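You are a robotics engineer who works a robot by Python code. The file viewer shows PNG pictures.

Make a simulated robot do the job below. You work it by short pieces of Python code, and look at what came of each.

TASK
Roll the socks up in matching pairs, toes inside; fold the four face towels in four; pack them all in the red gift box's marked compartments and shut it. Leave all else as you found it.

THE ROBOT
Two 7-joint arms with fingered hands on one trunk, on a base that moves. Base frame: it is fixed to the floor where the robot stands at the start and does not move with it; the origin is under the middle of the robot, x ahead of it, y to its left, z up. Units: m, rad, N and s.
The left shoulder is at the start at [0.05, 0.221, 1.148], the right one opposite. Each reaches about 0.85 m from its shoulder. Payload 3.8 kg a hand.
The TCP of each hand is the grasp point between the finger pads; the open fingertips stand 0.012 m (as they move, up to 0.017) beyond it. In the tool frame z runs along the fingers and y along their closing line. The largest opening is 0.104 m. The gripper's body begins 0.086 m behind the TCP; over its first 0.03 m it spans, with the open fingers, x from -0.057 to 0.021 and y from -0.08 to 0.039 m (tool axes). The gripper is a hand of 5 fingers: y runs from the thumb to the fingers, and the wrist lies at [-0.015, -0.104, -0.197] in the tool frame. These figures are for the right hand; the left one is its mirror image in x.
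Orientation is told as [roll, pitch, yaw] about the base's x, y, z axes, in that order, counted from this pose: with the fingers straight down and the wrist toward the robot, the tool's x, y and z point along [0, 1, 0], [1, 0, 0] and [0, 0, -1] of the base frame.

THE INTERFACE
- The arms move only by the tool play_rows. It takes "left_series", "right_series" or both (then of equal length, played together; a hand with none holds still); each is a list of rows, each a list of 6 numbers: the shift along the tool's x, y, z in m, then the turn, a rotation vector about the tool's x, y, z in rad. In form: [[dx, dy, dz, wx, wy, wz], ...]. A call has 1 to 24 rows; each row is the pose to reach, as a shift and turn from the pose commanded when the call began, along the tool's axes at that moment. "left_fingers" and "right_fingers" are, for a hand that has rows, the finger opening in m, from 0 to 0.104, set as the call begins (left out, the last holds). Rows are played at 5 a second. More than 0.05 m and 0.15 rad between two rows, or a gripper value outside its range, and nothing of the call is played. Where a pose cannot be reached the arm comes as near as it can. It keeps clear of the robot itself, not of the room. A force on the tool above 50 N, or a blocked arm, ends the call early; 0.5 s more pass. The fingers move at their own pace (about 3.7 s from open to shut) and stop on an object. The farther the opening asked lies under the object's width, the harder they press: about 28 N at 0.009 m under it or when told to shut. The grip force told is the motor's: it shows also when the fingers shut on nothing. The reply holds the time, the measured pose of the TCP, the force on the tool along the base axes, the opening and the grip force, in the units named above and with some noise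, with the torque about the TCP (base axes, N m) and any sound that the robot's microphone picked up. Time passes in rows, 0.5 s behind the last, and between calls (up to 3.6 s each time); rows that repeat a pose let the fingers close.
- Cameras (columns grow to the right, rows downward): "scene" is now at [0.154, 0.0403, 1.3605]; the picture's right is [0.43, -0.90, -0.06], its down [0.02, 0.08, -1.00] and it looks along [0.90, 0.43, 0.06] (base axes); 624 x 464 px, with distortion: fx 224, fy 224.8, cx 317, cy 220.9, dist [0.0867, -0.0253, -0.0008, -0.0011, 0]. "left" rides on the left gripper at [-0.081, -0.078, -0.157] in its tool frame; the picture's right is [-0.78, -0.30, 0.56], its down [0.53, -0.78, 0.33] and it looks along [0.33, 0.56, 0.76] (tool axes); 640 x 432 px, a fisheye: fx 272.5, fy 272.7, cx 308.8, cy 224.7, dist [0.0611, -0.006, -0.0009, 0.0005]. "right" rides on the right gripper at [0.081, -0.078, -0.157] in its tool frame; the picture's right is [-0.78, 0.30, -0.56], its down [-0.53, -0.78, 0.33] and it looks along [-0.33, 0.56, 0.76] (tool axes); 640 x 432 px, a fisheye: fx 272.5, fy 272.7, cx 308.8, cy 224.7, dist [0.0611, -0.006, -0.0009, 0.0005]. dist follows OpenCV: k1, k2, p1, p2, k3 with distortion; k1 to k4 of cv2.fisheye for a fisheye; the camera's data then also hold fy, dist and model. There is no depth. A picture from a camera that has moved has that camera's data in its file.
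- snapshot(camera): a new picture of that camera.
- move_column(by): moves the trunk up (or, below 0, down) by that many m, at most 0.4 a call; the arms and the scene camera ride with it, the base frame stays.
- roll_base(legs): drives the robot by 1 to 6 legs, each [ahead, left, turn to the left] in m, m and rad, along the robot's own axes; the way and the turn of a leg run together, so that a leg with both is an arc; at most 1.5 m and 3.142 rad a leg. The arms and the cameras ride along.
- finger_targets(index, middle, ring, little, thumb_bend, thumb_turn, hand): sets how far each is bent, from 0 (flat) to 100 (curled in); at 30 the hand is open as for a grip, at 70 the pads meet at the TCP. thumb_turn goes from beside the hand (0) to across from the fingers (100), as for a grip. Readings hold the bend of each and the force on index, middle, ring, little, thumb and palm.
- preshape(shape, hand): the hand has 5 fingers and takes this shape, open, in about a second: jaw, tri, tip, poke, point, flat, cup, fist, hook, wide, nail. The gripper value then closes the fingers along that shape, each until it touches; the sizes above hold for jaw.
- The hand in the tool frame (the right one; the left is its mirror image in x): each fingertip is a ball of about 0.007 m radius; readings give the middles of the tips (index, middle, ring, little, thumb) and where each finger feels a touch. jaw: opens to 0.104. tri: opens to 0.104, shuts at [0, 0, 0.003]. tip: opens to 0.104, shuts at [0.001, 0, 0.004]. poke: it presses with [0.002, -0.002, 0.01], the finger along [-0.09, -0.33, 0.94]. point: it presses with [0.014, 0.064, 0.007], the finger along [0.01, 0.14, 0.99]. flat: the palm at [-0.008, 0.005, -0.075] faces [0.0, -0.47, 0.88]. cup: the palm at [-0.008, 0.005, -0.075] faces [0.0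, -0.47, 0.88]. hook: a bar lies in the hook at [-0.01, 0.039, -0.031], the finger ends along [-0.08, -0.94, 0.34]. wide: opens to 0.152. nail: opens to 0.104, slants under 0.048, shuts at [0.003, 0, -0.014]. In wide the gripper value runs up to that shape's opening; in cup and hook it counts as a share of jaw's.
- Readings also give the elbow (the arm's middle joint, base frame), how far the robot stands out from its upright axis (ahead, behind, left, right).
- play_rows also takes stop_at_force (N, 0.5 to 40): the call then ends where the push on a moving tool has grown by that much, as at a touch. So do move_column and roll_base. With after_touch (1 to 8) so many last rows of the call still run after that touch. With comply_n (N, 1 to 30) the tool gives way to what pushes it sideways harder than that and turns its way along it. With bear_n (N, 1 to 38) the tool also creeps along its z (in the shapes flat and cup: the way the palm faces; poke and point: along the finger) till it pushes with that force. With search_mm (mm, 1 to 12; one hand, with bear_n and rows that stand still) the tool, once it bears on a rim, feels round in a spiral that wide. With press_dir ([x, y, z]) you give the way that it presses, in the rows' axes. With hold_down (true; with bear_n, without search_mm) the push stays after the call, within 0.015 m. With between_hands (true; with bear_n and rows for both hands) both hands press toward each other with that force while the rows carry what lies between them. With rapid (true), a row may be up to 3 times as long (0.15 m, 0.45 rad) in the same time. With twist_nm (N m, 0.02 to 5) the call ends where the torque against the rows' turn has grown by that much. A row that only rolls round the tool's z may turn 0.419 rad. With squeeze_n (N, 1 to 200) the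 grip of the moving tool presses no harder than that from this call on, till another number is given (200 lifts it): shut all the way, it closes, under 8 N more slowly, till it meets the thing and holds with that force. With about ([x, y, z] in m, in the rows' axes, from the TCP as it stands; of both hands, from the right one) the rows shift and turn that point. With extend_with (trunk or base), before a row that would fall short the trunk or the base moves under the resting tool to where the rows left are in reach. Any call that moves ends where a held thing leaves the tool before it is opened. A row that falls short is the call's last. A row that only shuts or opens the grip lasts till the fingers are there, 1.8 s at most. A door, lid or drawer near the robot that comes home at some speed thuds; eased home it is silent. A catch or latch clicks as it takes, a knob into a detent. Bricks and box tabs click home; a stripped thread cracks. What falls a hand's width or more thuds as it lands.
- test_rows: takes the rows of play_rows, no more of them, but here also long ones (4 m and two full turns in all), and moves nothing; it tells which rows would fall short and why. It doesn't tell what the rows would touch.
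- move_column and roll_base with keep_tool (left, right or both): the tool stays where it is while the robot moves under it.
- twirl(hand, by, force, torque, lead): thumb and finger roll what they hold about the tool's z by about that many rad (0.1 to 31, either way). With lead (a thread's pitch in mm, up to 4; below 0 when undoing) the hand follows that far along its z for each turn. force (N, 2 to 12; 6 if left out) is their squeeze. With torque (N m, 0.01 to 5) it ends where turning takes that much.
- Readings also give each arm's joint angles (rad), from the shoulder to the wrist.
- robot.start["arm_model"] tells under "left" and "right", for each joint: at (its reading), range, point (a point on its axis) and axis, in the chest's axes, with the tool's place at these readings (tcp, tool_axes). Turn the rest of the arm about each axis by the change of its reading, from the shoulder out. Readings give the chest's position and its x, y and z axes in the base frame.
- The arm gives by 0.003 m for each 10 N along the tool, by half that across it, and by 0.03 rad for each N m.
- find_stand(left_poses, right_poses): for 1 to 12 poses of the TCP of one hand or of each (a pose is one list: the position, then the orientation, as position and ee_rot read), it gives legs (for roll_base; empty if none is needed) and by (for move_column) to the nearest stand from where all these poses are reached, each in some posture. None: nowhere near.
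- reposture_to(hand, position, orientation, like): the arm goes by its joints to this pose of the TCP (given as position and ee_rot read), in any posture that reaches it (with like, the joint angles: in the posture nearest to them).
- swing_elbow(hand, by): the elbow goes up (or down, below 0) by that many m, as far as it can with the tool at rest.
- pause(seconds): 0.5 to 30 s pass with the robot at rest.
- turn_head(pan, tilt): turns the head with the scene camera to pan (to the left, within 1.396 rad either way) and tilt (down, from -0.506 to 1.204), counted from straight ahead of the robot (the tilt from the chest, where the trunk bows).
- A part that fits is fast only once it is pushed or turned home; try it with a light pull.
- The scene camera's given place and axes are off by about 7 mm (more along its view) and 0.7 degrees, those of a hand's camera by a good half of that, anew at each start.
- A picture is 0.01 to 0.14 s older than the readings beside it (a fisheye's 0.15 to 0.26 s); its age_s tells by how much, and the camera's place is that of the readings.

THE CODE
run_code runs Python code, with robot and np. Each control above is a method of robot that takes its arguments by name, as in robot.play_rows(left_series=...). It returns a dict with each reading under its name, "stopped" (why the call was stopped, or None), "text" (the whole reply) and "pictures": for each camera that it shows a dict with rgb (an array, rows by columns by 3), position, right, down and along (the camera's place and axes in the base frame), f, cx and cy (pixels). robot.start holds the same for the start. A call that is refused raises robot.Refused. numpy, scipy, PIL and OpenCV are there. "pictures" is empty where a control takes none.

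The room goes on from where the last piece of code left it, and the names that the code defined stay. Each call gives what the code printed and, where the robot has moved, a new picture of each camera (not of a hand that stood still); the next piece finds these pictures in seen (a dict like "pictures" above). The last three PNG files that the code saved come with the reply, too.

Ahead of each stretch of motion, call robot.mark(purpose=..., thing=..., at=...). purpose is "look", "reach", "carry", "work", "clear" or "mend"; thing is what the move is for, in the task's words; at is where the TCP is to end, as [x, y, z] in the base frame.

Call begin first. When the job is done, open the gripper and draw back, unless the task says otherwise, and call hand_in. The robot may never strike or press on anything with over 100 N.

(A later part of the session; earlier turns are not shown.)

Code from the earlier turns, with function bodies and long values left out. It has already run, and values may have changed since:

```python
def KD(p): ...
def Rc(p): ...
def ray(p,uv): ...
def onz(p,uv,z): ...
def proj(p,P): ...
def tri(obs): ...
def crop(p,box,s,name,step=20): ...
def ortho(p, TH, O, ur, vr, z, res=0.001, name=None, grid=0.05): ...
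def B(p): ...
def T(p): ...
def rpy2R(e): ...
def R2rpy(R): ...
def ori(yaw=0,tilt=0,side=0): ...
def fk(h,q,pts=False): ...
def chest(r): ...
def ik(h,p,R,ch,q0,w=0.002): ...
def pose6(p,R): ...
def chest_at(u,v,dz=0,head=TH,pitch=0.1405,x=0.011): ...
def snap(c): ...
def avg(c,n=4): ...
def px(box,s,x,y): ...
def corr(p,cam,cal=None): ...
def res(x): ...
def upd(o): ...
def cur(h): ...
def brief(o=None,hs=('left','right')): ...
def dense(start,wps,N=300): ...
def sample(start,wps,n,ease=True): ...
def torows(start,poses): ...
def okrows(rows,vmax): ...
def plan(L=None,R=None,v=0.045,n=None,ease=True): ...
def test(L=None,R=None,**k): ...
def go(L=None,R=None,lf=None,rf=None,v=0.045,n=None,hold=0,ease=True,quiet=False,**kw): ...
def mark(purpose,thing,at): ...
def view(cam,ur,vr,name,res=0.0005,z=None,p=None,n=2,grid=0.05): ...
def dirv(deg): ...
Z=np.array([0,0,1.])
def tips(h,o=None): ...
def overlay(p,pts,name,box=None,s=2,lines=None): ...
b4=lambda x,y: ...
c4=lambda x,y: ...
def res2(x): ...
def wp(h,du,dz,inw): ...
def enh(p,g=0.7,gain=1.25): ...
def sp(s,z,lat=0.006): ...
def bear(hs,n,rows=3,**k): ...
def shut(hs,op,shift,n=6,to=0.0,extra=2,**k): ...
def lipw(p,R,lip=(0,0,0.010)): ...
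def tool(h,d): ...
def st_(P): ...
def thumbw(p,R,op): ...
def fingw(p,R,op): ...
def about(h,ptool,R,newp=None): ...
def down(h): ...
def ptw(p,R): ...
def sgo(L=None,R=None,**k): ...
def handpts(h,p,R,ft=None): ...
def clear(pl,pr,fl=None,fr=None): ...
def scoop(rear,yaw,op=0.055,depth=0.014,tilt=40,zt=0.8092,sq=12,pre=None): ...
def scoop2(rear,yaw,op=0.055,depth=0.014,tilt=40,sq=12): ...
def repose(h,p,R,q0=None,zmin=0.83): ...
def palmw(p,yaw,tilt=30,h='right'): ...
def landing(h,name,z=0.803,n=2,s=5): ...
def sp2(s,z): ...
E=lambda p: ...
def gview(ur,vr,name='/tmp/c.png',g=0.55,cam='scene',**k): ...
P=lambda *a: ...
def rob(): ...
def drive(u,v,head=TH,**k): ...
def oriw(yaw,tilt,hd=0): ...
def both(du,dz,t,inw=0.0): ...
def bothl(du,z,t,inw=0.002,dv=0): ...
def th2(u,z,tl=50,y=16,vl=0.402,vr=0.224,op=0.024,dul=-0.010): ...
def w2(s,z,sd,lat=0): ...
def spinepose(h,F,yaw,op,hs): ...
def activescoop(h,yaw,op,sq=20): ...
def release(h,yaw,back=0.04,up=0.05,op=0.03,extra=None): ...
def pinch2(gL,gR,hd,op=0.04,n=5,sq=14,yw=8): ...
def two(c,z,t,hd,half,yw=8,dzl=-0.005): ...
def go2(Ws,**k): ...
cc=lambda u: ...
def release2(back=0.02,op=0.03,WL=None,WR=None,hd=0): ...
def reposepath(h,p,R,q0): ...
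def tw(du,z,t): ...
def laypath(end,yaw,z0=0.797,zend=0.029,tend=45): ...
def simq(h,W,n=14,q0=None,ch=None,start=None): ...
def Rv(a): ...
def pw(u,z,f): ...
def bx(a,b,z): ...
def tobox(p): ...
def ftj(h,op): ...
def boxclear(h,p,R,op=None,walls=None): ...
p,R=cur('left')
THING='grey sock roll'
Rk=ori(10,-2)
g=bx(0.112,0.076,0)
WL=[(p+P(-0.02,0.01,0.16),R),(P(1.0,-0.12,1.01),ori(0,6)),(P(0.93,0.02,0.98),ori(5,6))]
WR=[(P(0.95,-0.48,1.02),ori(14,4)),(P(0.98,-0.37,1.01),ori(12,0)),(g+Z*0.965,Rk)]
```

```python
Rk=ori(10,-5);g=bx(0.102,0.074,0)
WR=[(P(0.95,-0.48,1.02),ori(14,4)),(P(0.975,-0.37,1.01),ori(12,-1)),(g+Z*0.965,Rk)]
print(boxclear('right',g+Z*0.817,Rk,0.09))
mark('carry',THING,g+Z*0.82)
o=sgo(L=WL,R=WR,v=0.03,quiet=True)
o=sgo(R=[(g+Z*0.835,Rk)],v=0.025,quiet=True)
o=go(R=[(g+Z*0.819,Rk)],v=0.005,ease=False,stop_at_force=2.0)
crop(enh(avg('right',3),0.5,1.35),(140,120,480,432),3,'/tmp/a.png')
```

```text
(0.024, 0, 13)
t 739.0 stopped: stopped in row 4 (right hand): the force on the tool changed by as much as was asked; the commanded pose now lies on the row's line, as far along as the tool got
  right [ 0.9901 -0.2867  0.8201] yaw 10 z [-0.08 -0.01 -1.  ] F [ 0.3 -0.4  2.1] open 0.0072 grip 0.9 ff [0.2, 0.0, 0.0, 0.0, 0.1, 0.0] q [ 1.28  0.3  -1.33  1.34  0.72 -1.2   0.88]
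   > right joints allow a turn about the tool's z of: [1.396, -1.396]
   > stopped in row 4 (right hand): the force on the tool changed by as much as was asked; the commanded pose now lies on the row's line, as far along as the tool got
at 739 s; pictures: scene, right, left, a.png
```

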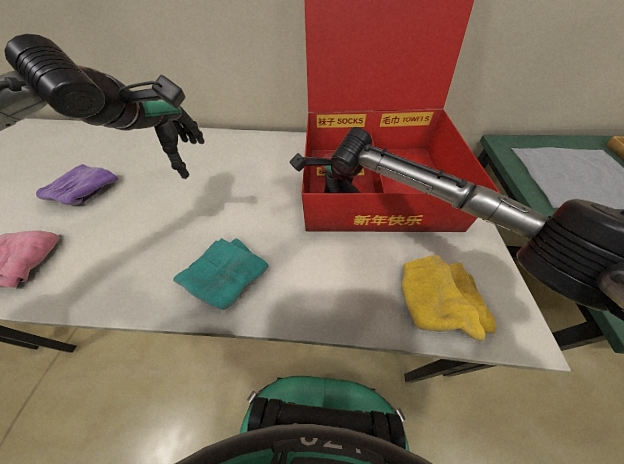

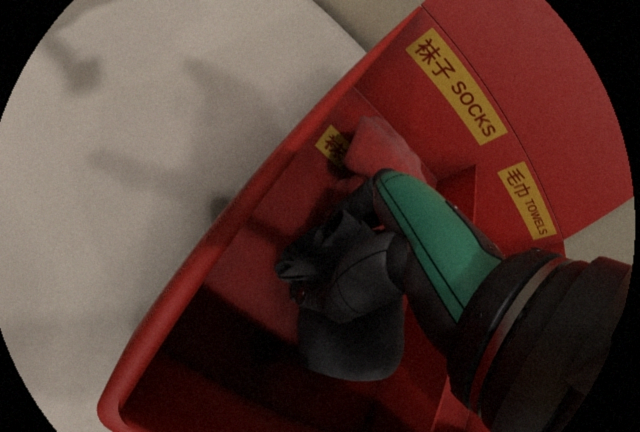

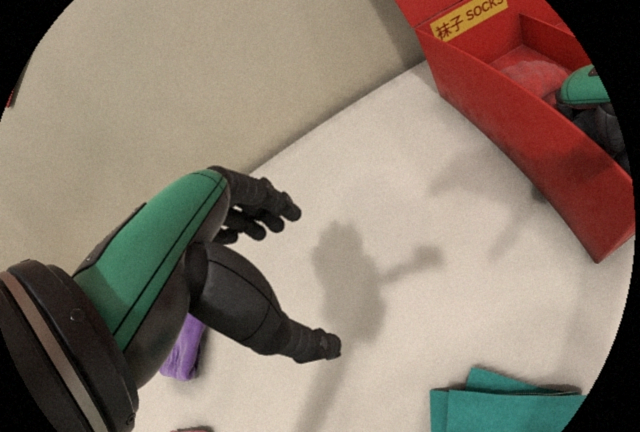

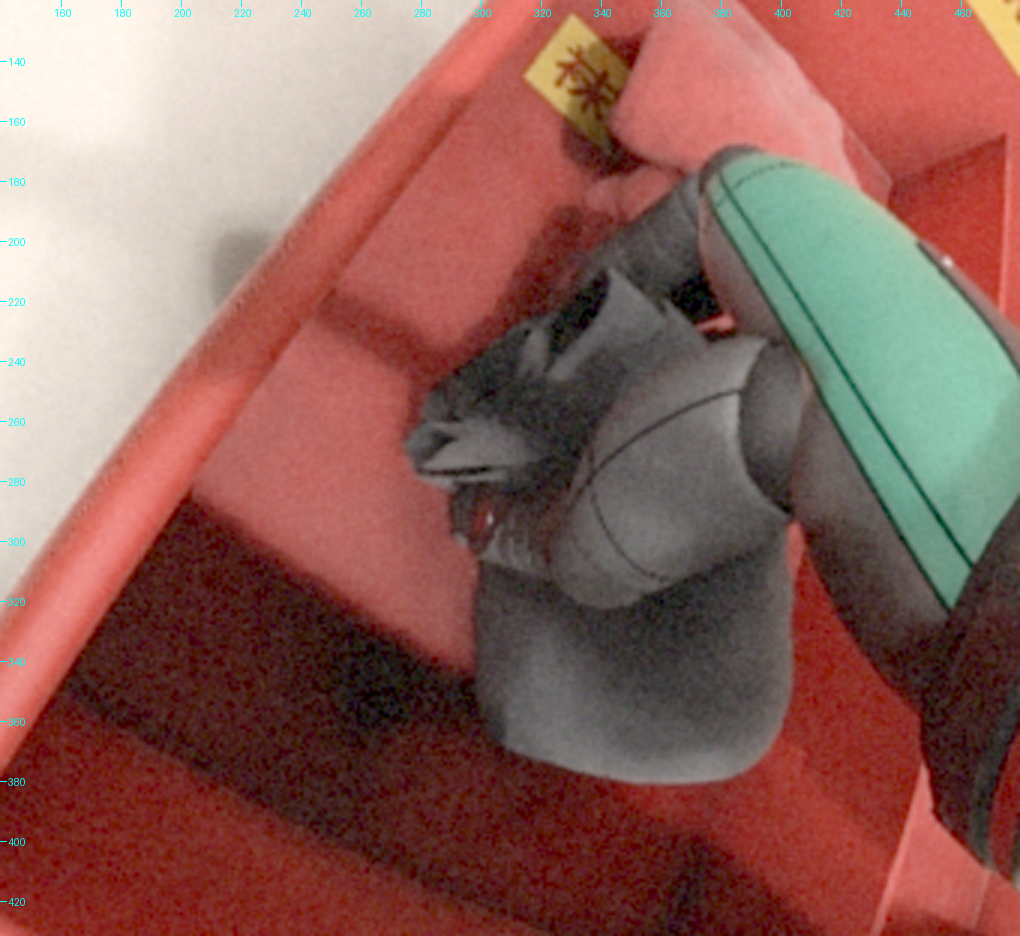

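```python
p,R=cur('right')
mark('clear',THING,p+Z*0.16)
o=go(R=[(p+Z*0.006,R)],rf=0.084,n=14,ease=False,quiet=True)
crop(enh(avg('right',3),0.5,1.35),(140,120,480,432),3,'/tmp/a.png')
o=sgo(R=[(p+Z*0.08,R),(p+P(-0.005,-0.02,0.17),ori(10,0))],v=0.025)
crop(enh(avg('right',4),0.5,1.35),(140,120,440,432),3,'/tmp/b.png')
```

```text
t 745.8 stopped: None
  right [ 0.9851 -0.3079  0.9903] yaw 10 z [ 0.  0. -1.] F [ 0.5 -0.3  1. ] open 0.0848 grip 0.1 ff [0.1, 0.0, 0.1, 0.0, 0.0, 0.1] q [ 1.47  0.4  -1.16  1.58  0.84 -1.46  0.86]
   > right joints allow a turn about the tool's z of: [1.745, -1.745]
at 746 s; pictures: scene, right, a.png, b.png
```

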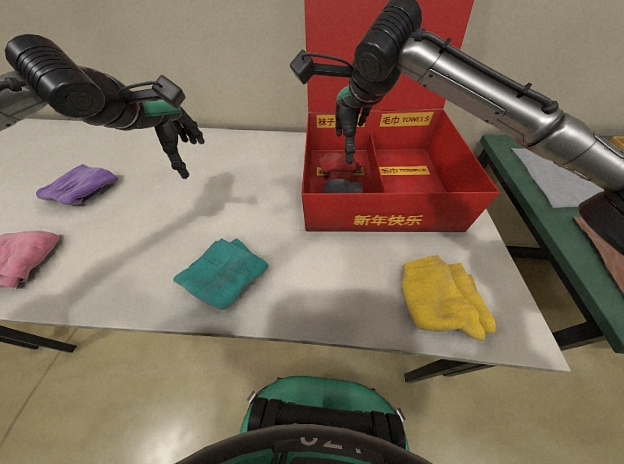

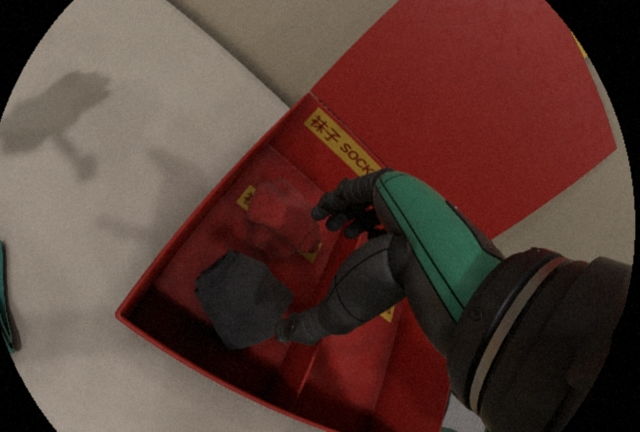

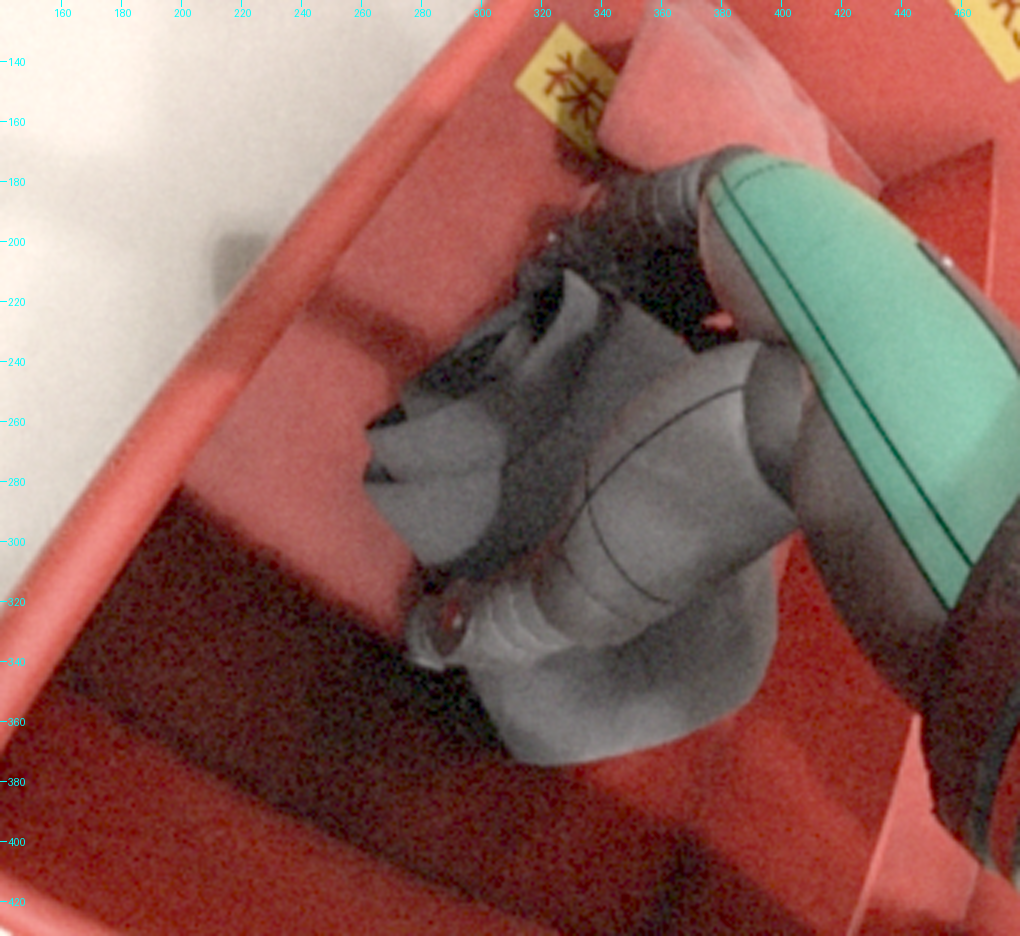

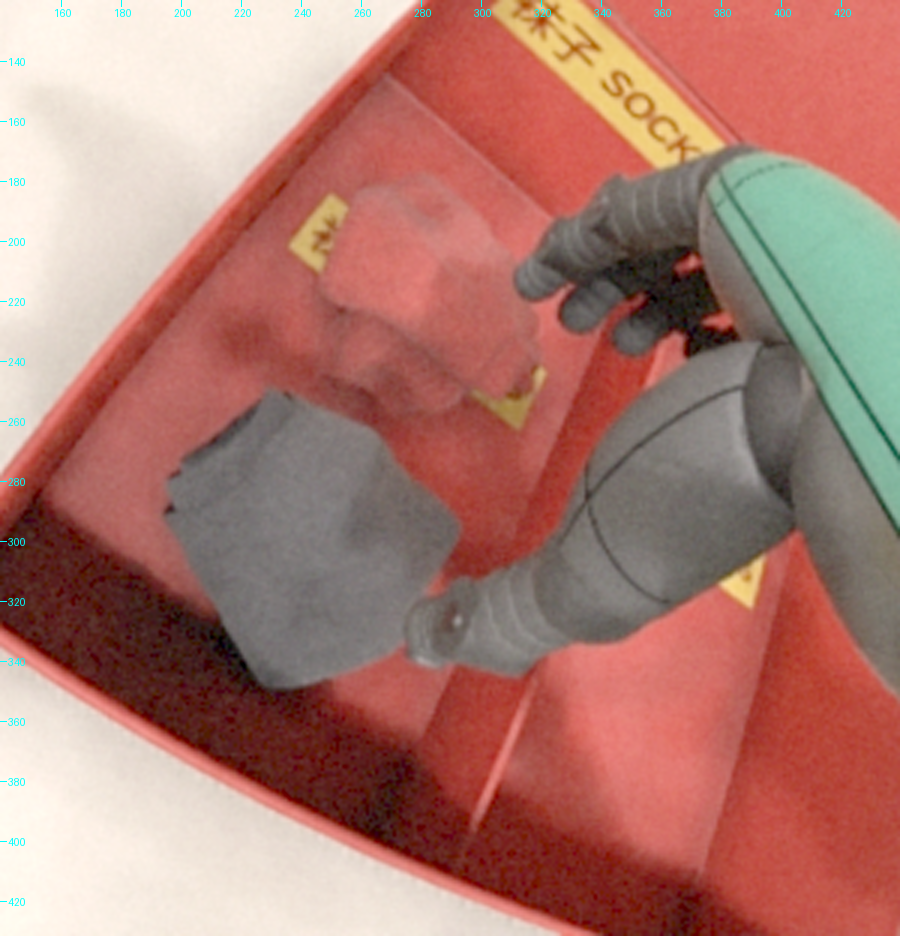

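```python
ps=corr(avg('scene',10),'scene')
crop(enh(ps,0.8,1.0),(390,245,510,350),9,'/tmp/a.png',step=10)
crop(enh(ps,0.7,1.2),(165,228,280,320),9,'/tmp/b.png',step=10)
gview((0.62,0.92),(-0.66,0.08),name='/tmp/c.png',g=0.8,z=0.812,res=0.0006)
```

```text
at 746 s; pictures: a.png, b.png, c.png
```

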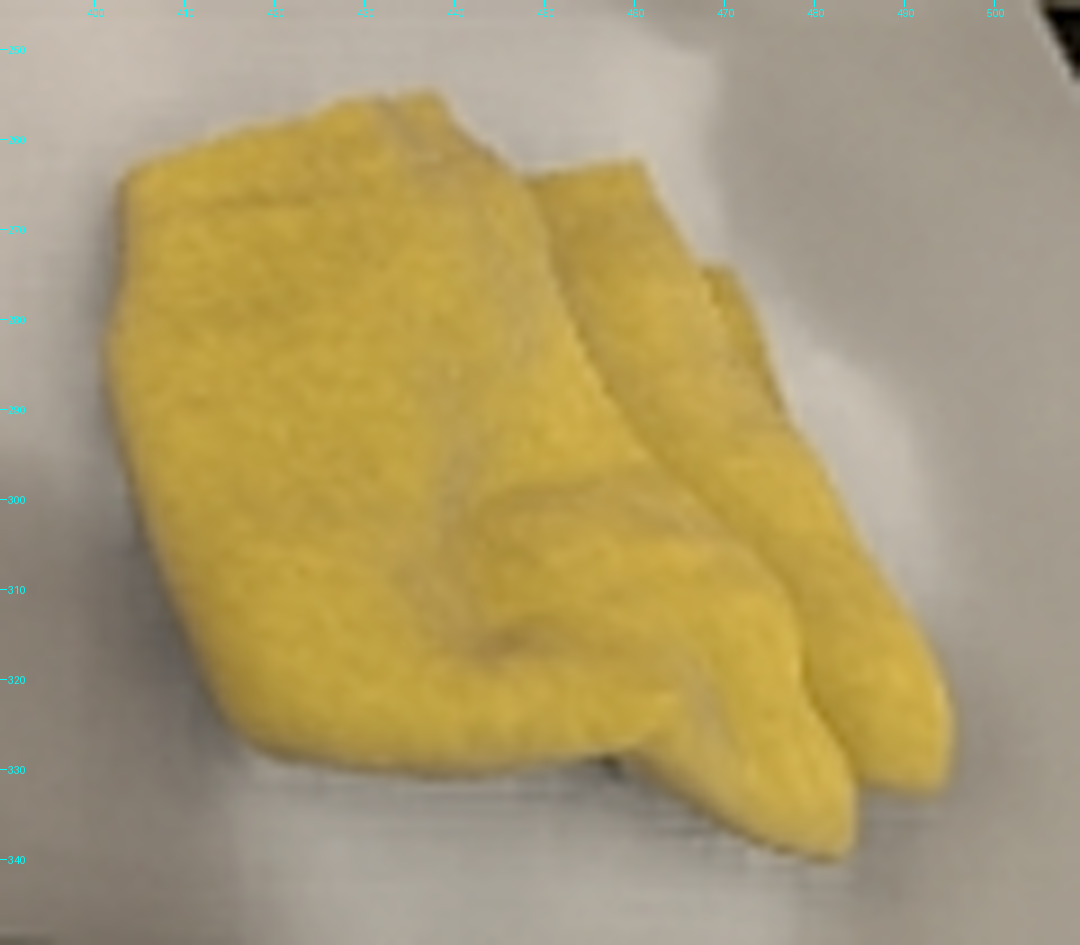

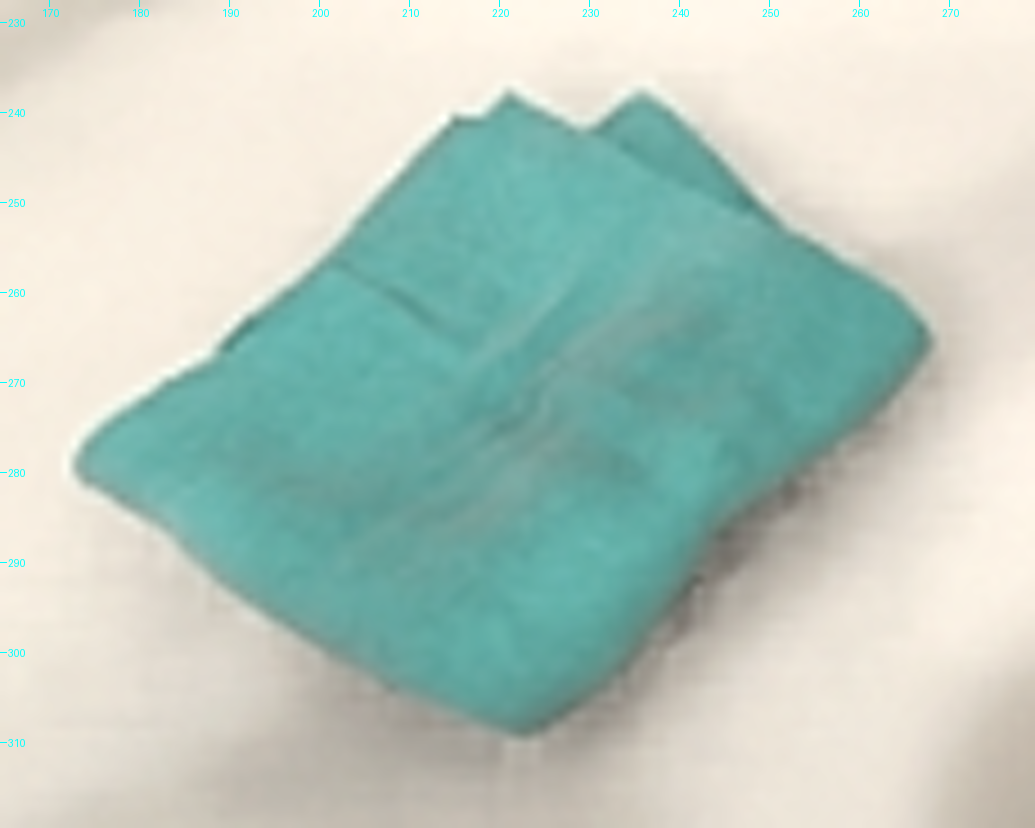

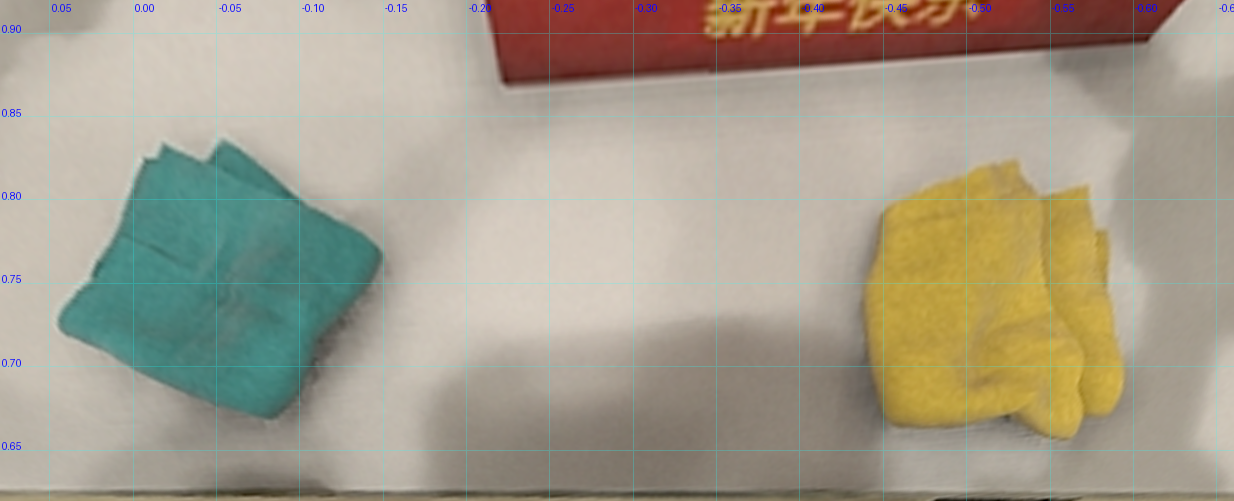

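```python
THING='yellow face towel, refold'
W=[(P(0.90,-0.40,1.0),ori(35,0)),(P(0.81,-0.50,0.95),ori(75,0)),(P(0.795,-0.52,0.885),ori(90,0))]
print([boxclear('right',*a)[0] for a in sample(cur('right'),W,10)]);print(simq('right',W)[[6,13]].round(2))
mark('mend',THING,P(0.80,-0.52,0.83))
o=sgo(R=W,rf=0.034,v=0.035)
pr=corr(avg('right',8),'right');ps=corr(avg('scene',8),'scene')
crop(enh(pr,0.7,1.25),(150,210,360,420),5,'/tmp/a.png',step=10)
crop(enh(ps,0.8,1.1),(390,225,510,350),8,'/tmp/b.png',step=10)
```

```text
[0.057, 0.054, 0.061, 0.059, 0.049, 0.041, 0.04, 0.041, 0.048, 0.051]
[[ 1.24  1.07 -0.93  2.07  1.46 -1.23  0.03  0.  ]
 [ 0.95  1.28 -0.93  1.97  1.91 -1.21 -1.07  0.  ]]
t 749.0 stopped: None
  right [ 0.7945 -0.5196  0.8845] yaw 90 z [-0.  0. -1.] F [ 0.6 -0.4  1. ] open 0.0328 grip 0.1 ff [0.1, 0.1, 0.1, 0.0, 0.0, 0.0] q [ 0.95  1.29 -0.92  1.97  1.91 -1.21 -1.06]
   > right joints allow a turn about the tool's z of: [3.316, -2.443]
at 749 s; pictures: scene, right, a.png, b.png
```

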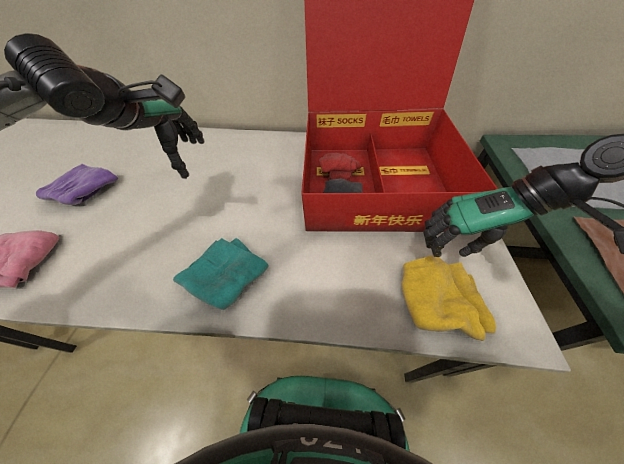

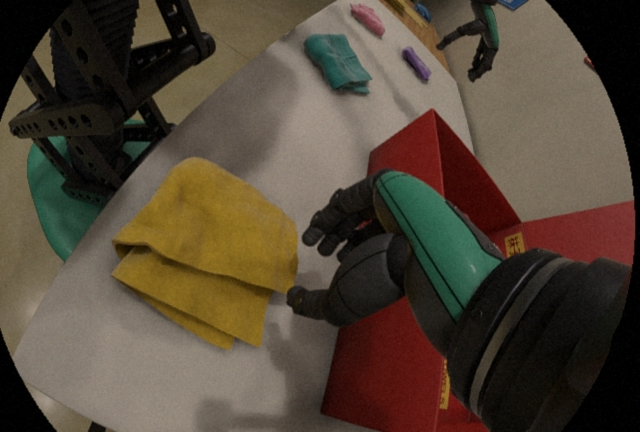

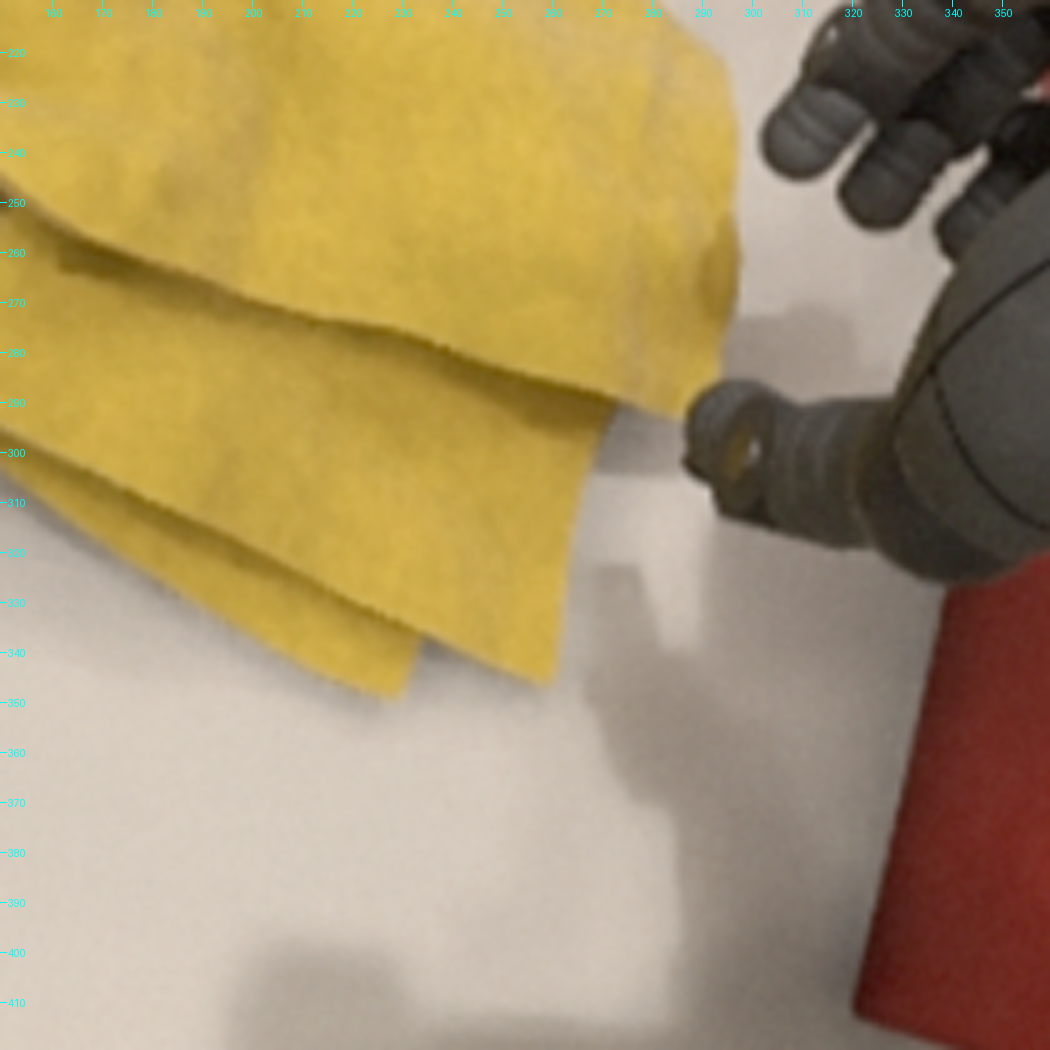

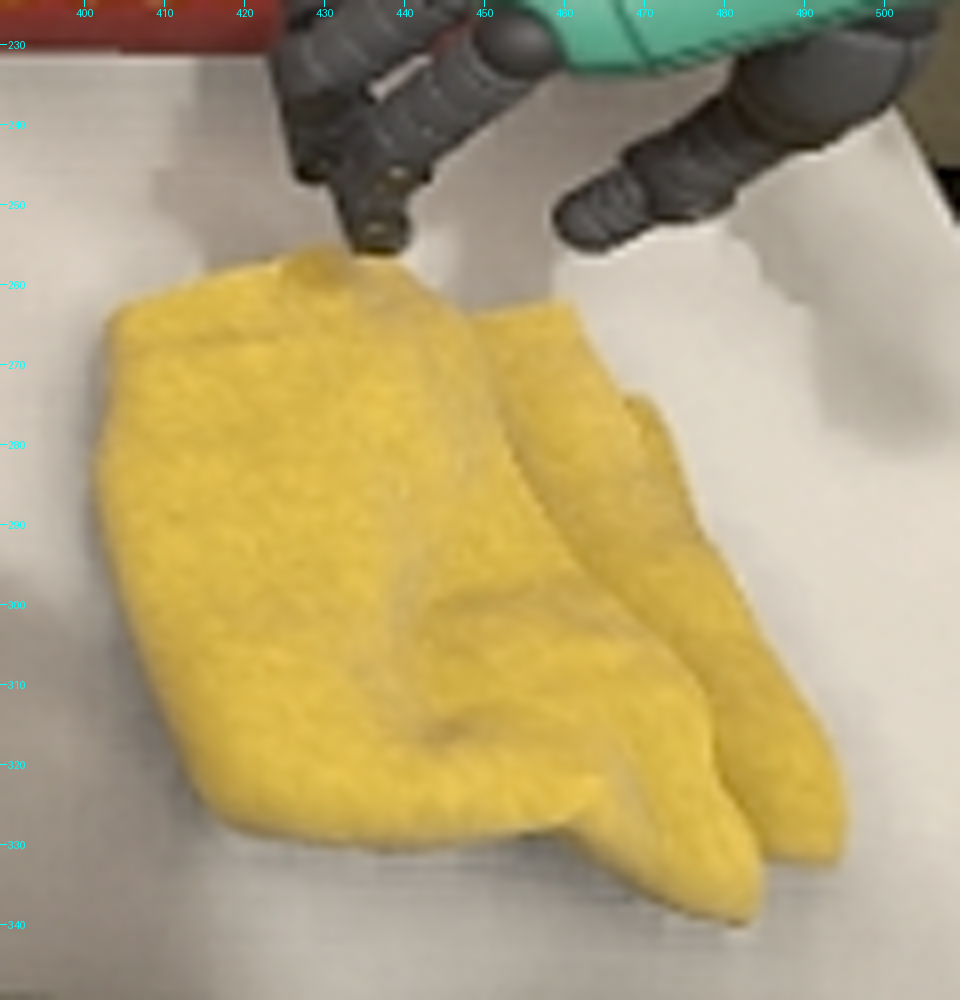

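```python
for nm,a,b in [('top',(291,295),(438,255)),('hem',(262,287),(448,265)),('hem2',(215,273),(456,287)),('second',(260,347),(460.5,262)),('third',(229,349.5),(471,274)),('crest',(297,262),(429,256)),('farleft',(294,222),(404,264))]:
    X,e=tri([(pr,a),(ps,b)]);print(nm,T(X).round(4),e)
print(T(onz(pr,[(273,290)],0.812)).round(4))
print(T(onz(pr,[(321,412)],0.8006)).round(4),bx(0,0.402,0.8))
```

```text
top [ 0.8171 -0.5235  0.8236] [0.0009, 0.0009]
hem [ 0.7868 -0.5327  0.8325] [0.0012, 0.0012]
hem2 [ 0.7458 -0.5396  0.823 ] [0.0003, 0.0003]
second [ 0.8144 -0.5765  0.8053] [0.0008, 0.0008]
third [ 0.7881 -0.5898  0.8037] [0.0011, 0.0011]
crest [ 0.805  -0.4975  0.8369] [0.0011, 0.0011]
farleft [ 0.7932 -0.4494  0.8181] [0.0023, 0.0023]
[[ 0.8042 -0.5232  0.812 ]]
[[ 0.9072 -0.6168  0.8006]] [ 0.9103 -0.6211  0.8   ]
at 749 s; pictures: none, as the robot has not moved
```

```python
Rk=ori(82,38);op=0.033
W=[thumbw(P(0.793,-0.565,0.845),ori(85,25),op),thumbw(P(0.795,-0.552,0.8205),Rk,op),thumbw(P(0.798,-0.522,0.8185),Rk,op)]
print(simq('right',W)[[6,13]].round(2),[boxclear('right',*a)[0] for a in sample(cur('right'),W,6)])
A,r_=handpts('right',*W[-1]);print((A[:,2]-r_).reshape(-1,6).min(1).round(3))
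mark('reach',THING,W[-1][0])
o=sgo(R=W,v=0.014);print(tips('right').round(4))
crop(enh(avg('right',4),0.7,1.25),(190,190,400,380),5,'/tmp/a.png',step=10)
crop(enh(avg('scene',6),0.8,1.1),(390,225,510,350),8,'/tmp/b.png',step=10)
```

```text
[[ 0.72  1.4  -0.9   1.79  2.44 -1.07 -1.59  0.  ]
 [ 0.57  1.28 -0.9   1.69  2.73 -1.02 -1.88  0.  ]] [0.05, 0.051, 0.051, 0.051, 0.048, 0.045]
[0.875 0.9   0.884 0.837 0.9   0.885 0.837 0.9   0.889 0.84  0.9   0.901 0.852 0.833 0.808 0.889 0.904]
t 753.3 stopped: None
  right [ 0.8006 -0.5064  0.8357] yaw 82 z [ 0.08  0.6  -0.79] F [ 0.1 -0.8  0.8] open 0.0328 grip 0.0 ff [0.1, 0.0, 0.1, 0.0, 0.0, 0.1] q [ 0.6   1.29 -0.93  1.69  2.74 -1.02 -1.88]
   > right joints allow a turn about the tool's z of: [1.047, -1.92]
[[ 0.7981 -0.4841  0.8469]
 [ 0.8139 -0.4867  0.8472]
 [ 0.8306 -0.4912  0.8502]
 [ 0.8441 -0.4974  0.8616]
 [ 0.7981 -0.5241  0.819 ]]
at 753 s; pictures: scene, right, a.png, b.png
```

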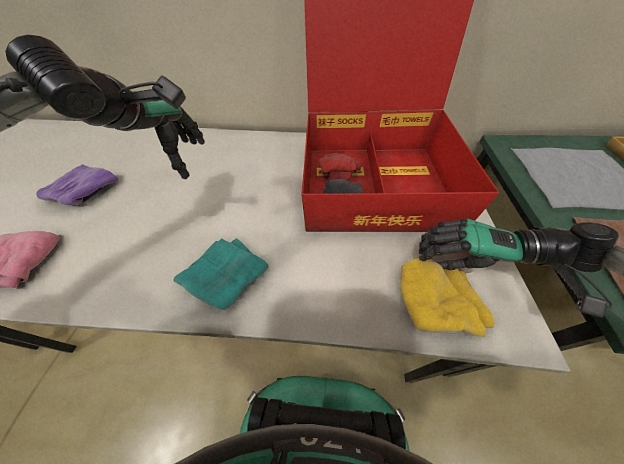

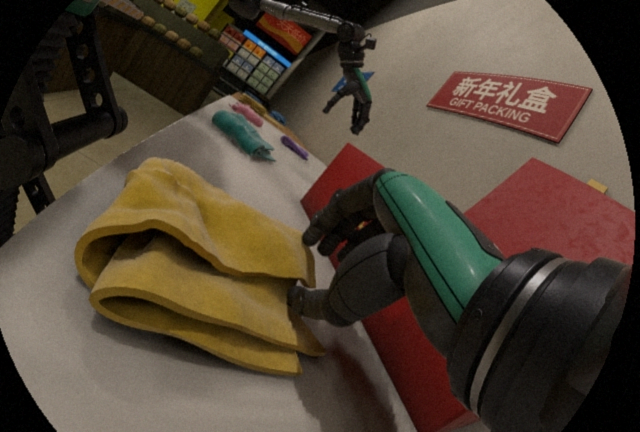

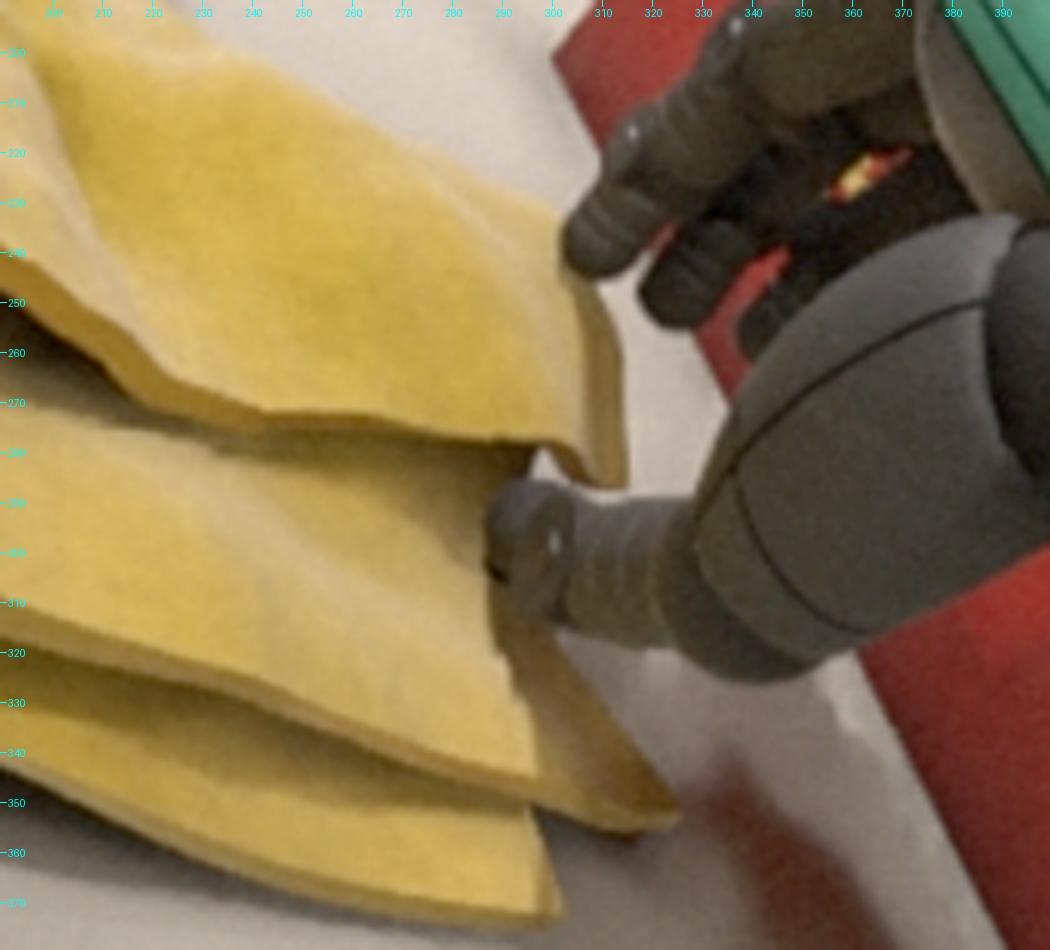

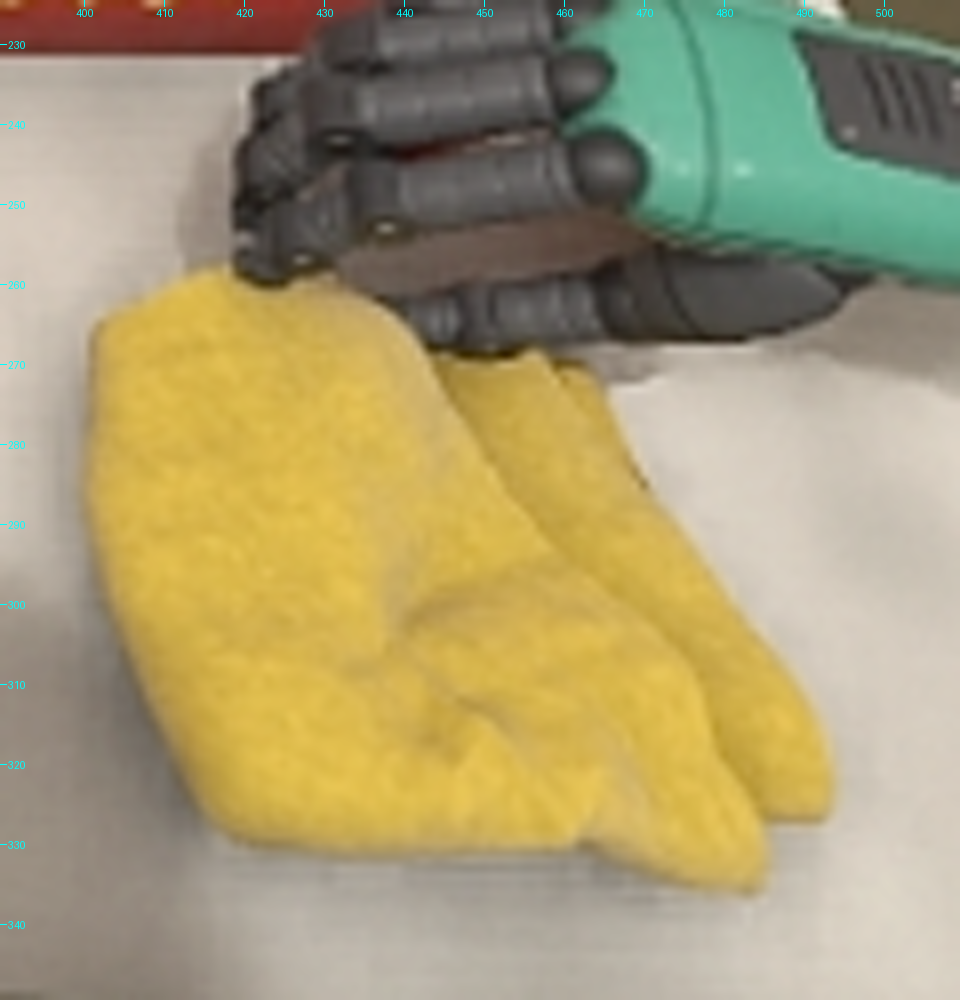

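```python
pr=corr(avg('right',3),'right');ps=corr(avg('scene',4),'scene')
X,e=tri([(pr,(278,277)),(ps,(442,267))]);print(T(X),e)
p,R=cur('right')
mark('work',THING,p+P(-0.008,0.013,0.0))
o=sgo(R=[(p+P(-0.008,0.013,0.002),R)],v=0.008,quiet=True)
crop(enh(avg('right',2),0.7,1.25),(190,190,400,380),5,'/tmp/a.png',step=10)
p,R=cur('right')
o=go(R=[(p+P(0,0.002,-0.003),R)],rf=0.0,n=7,ease=False,hold=1,squeeze_n=24)
crop(enh(avg('right',3),0.7,1.25),(190,190,400,380),5,'/tmp/b.png',step=10)
```

```text
[ 0.7816 -0.5215  0.8264] [0.0043, 0.0043]
t 757.4 stopped: None
  right [ 0.7922 -0.4909  0.8351] yaw 82 z [ 0.08  0.6  -0.79] F [ 0.4 -0.7  0.9] open 0.0 grip 23.8 ff [0.1, 0.0, 0.0, 0.0, 0.0, 0.1] q [ 0.58  1.3  -0.93  1.74  2.73 -0.96 -1.88]
   > right joints allow a turn about the tool's z of: [1.047, -2.094]
at 757 s; pictures: scene, right, a.png, b.png
```

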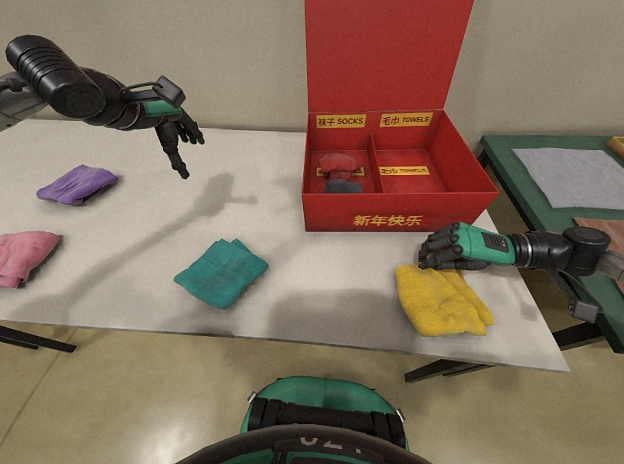

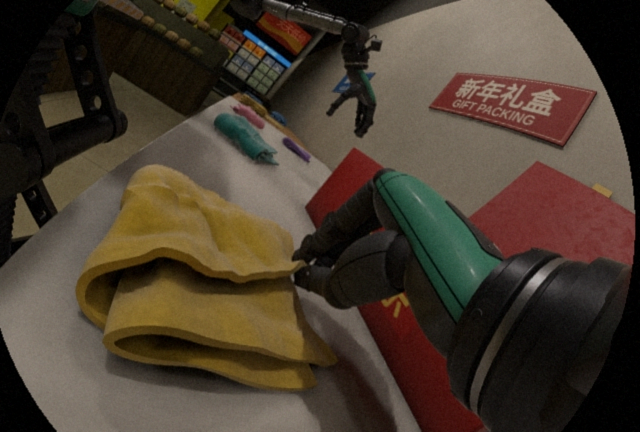

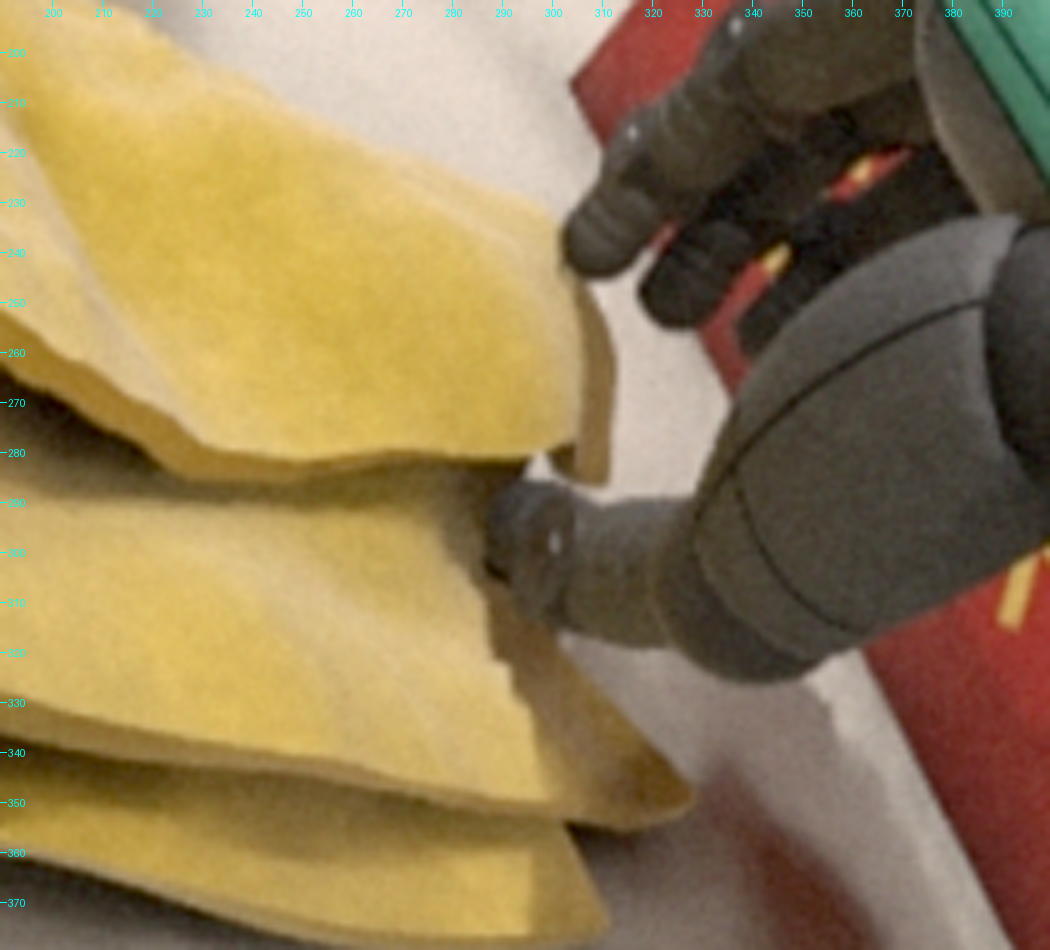

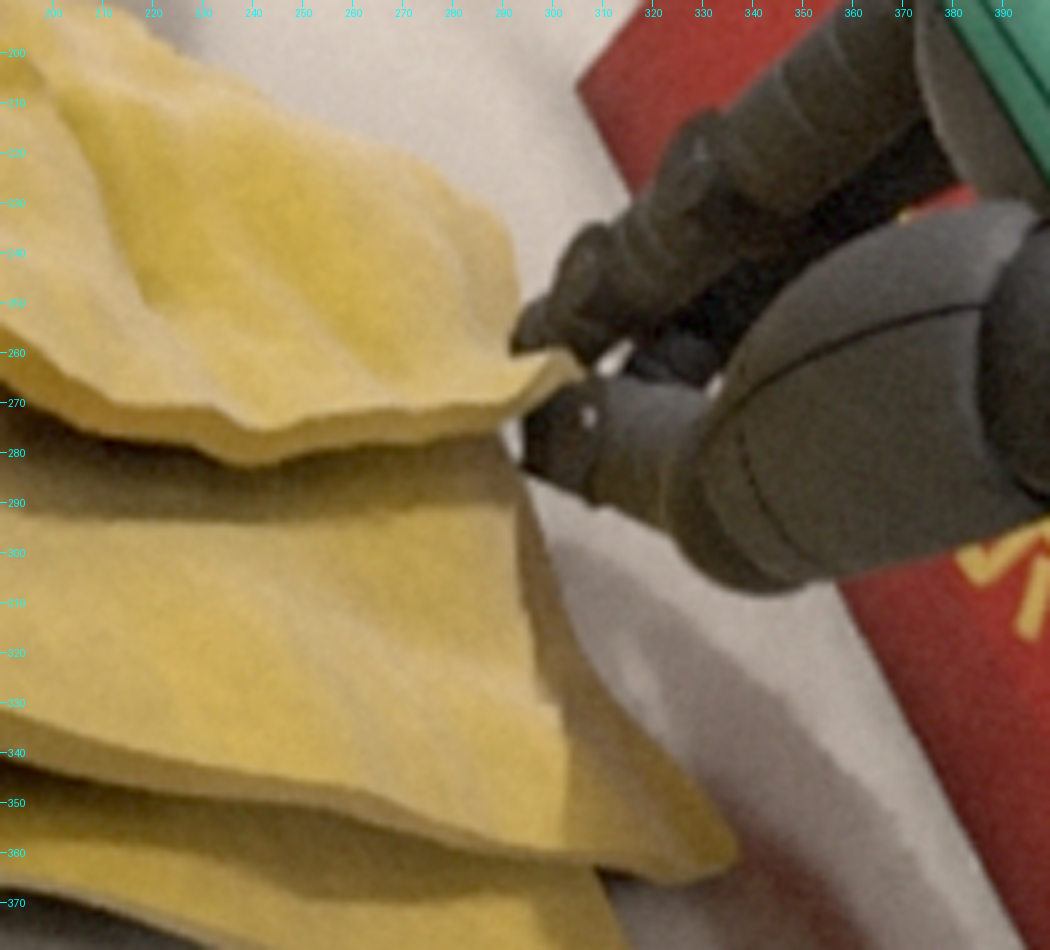

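```python
W=[(P(0.785,-0.49,0.89),ori(80,33)),(P(0.775,-0.49,1.0),ori(68,25))]
mark('work',THING,P(0.78,-0.45,1.22))
o=sgo(R=W,v=0.022)
crop(enh(avg('right',2),0.7,1.25),(100,150,420,432),3,'/tmp/b.png',step=20)
```

```text
t 759.8 stopped: None
  right [ 0.7755 -0.4911  1.0001] yaw 68 z [ 0.16  0.4  -0.9 ] F [ 0.3 -0.6  0.5] open 0.0 grip 23.7 ff [0.0, 0.0, 0.0, 0.0, 0.0, 0.0] q [ 0.77  1.77 -0.75  2.26  2.65 -0.67 -1.24]
   > right joints allow a turn about the tool's z of: [0.524, -2.793]
at 760 s; pictures: scene, right, b.png
```

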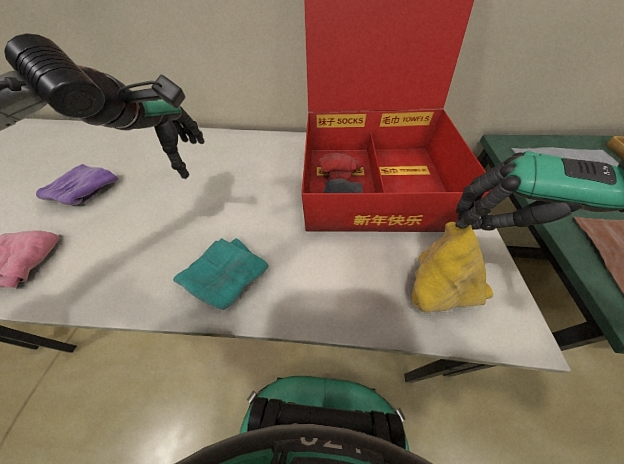

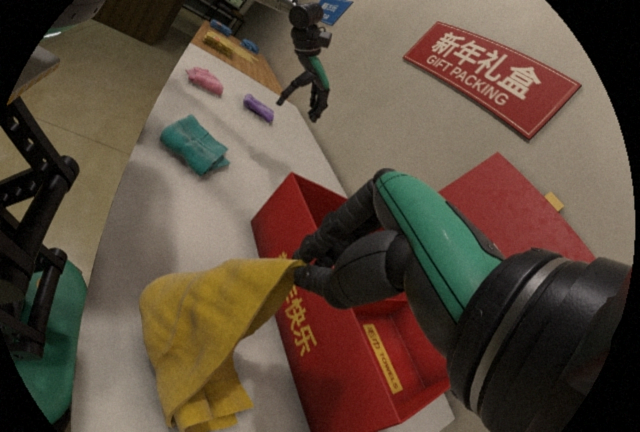

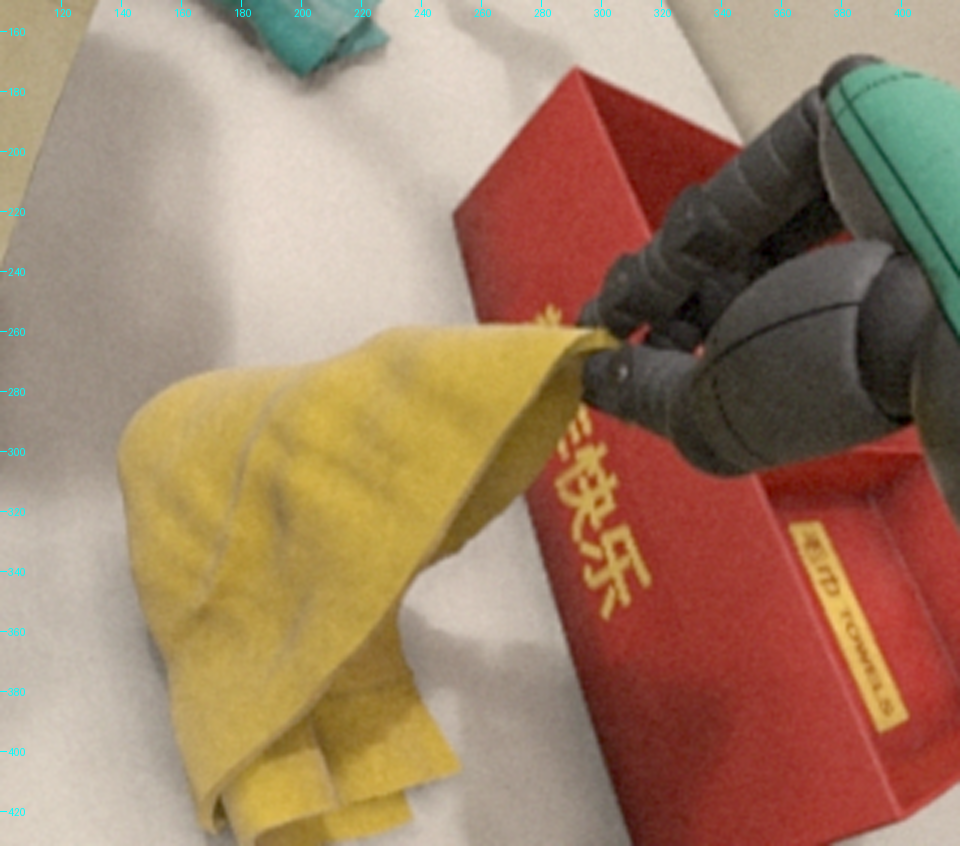

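```python
W=[(P(0.78,-0.44,1.12),ori(62,15)),(P(0.80,-0.33,1.235),ori(50,10))]
print(simq('right',W)[[3,6,10,13]].round(2));test(R=W,v=0.03)
```

```text
[[ 0.77  1.58 -0.35  2.29  2.18 -0.89 -0.5   0.  ]
 [ 1.18  1.21 -0.48  2.25  1.87 -1.24 -0.06  0.  ]
 [ 1.56  0.89 -0.66  2.13  1.69 -1.47  0.28  0.  ]
 [ 1.77  0.66 -0.78  1.97  1.59 -1.57  0.45  0.  ]]
13 rows: every row is in reach
right fingertips at the last pose, as now bent (base frame): [[0.843, 0.172, 1.231], [0.86, 0.169, 1.231], [0.877, 0.164, 1.234], [0.892, 0.161, 1.246], [0.848, 0.159, 1.23]]
at 760 s; pictures: scene
```

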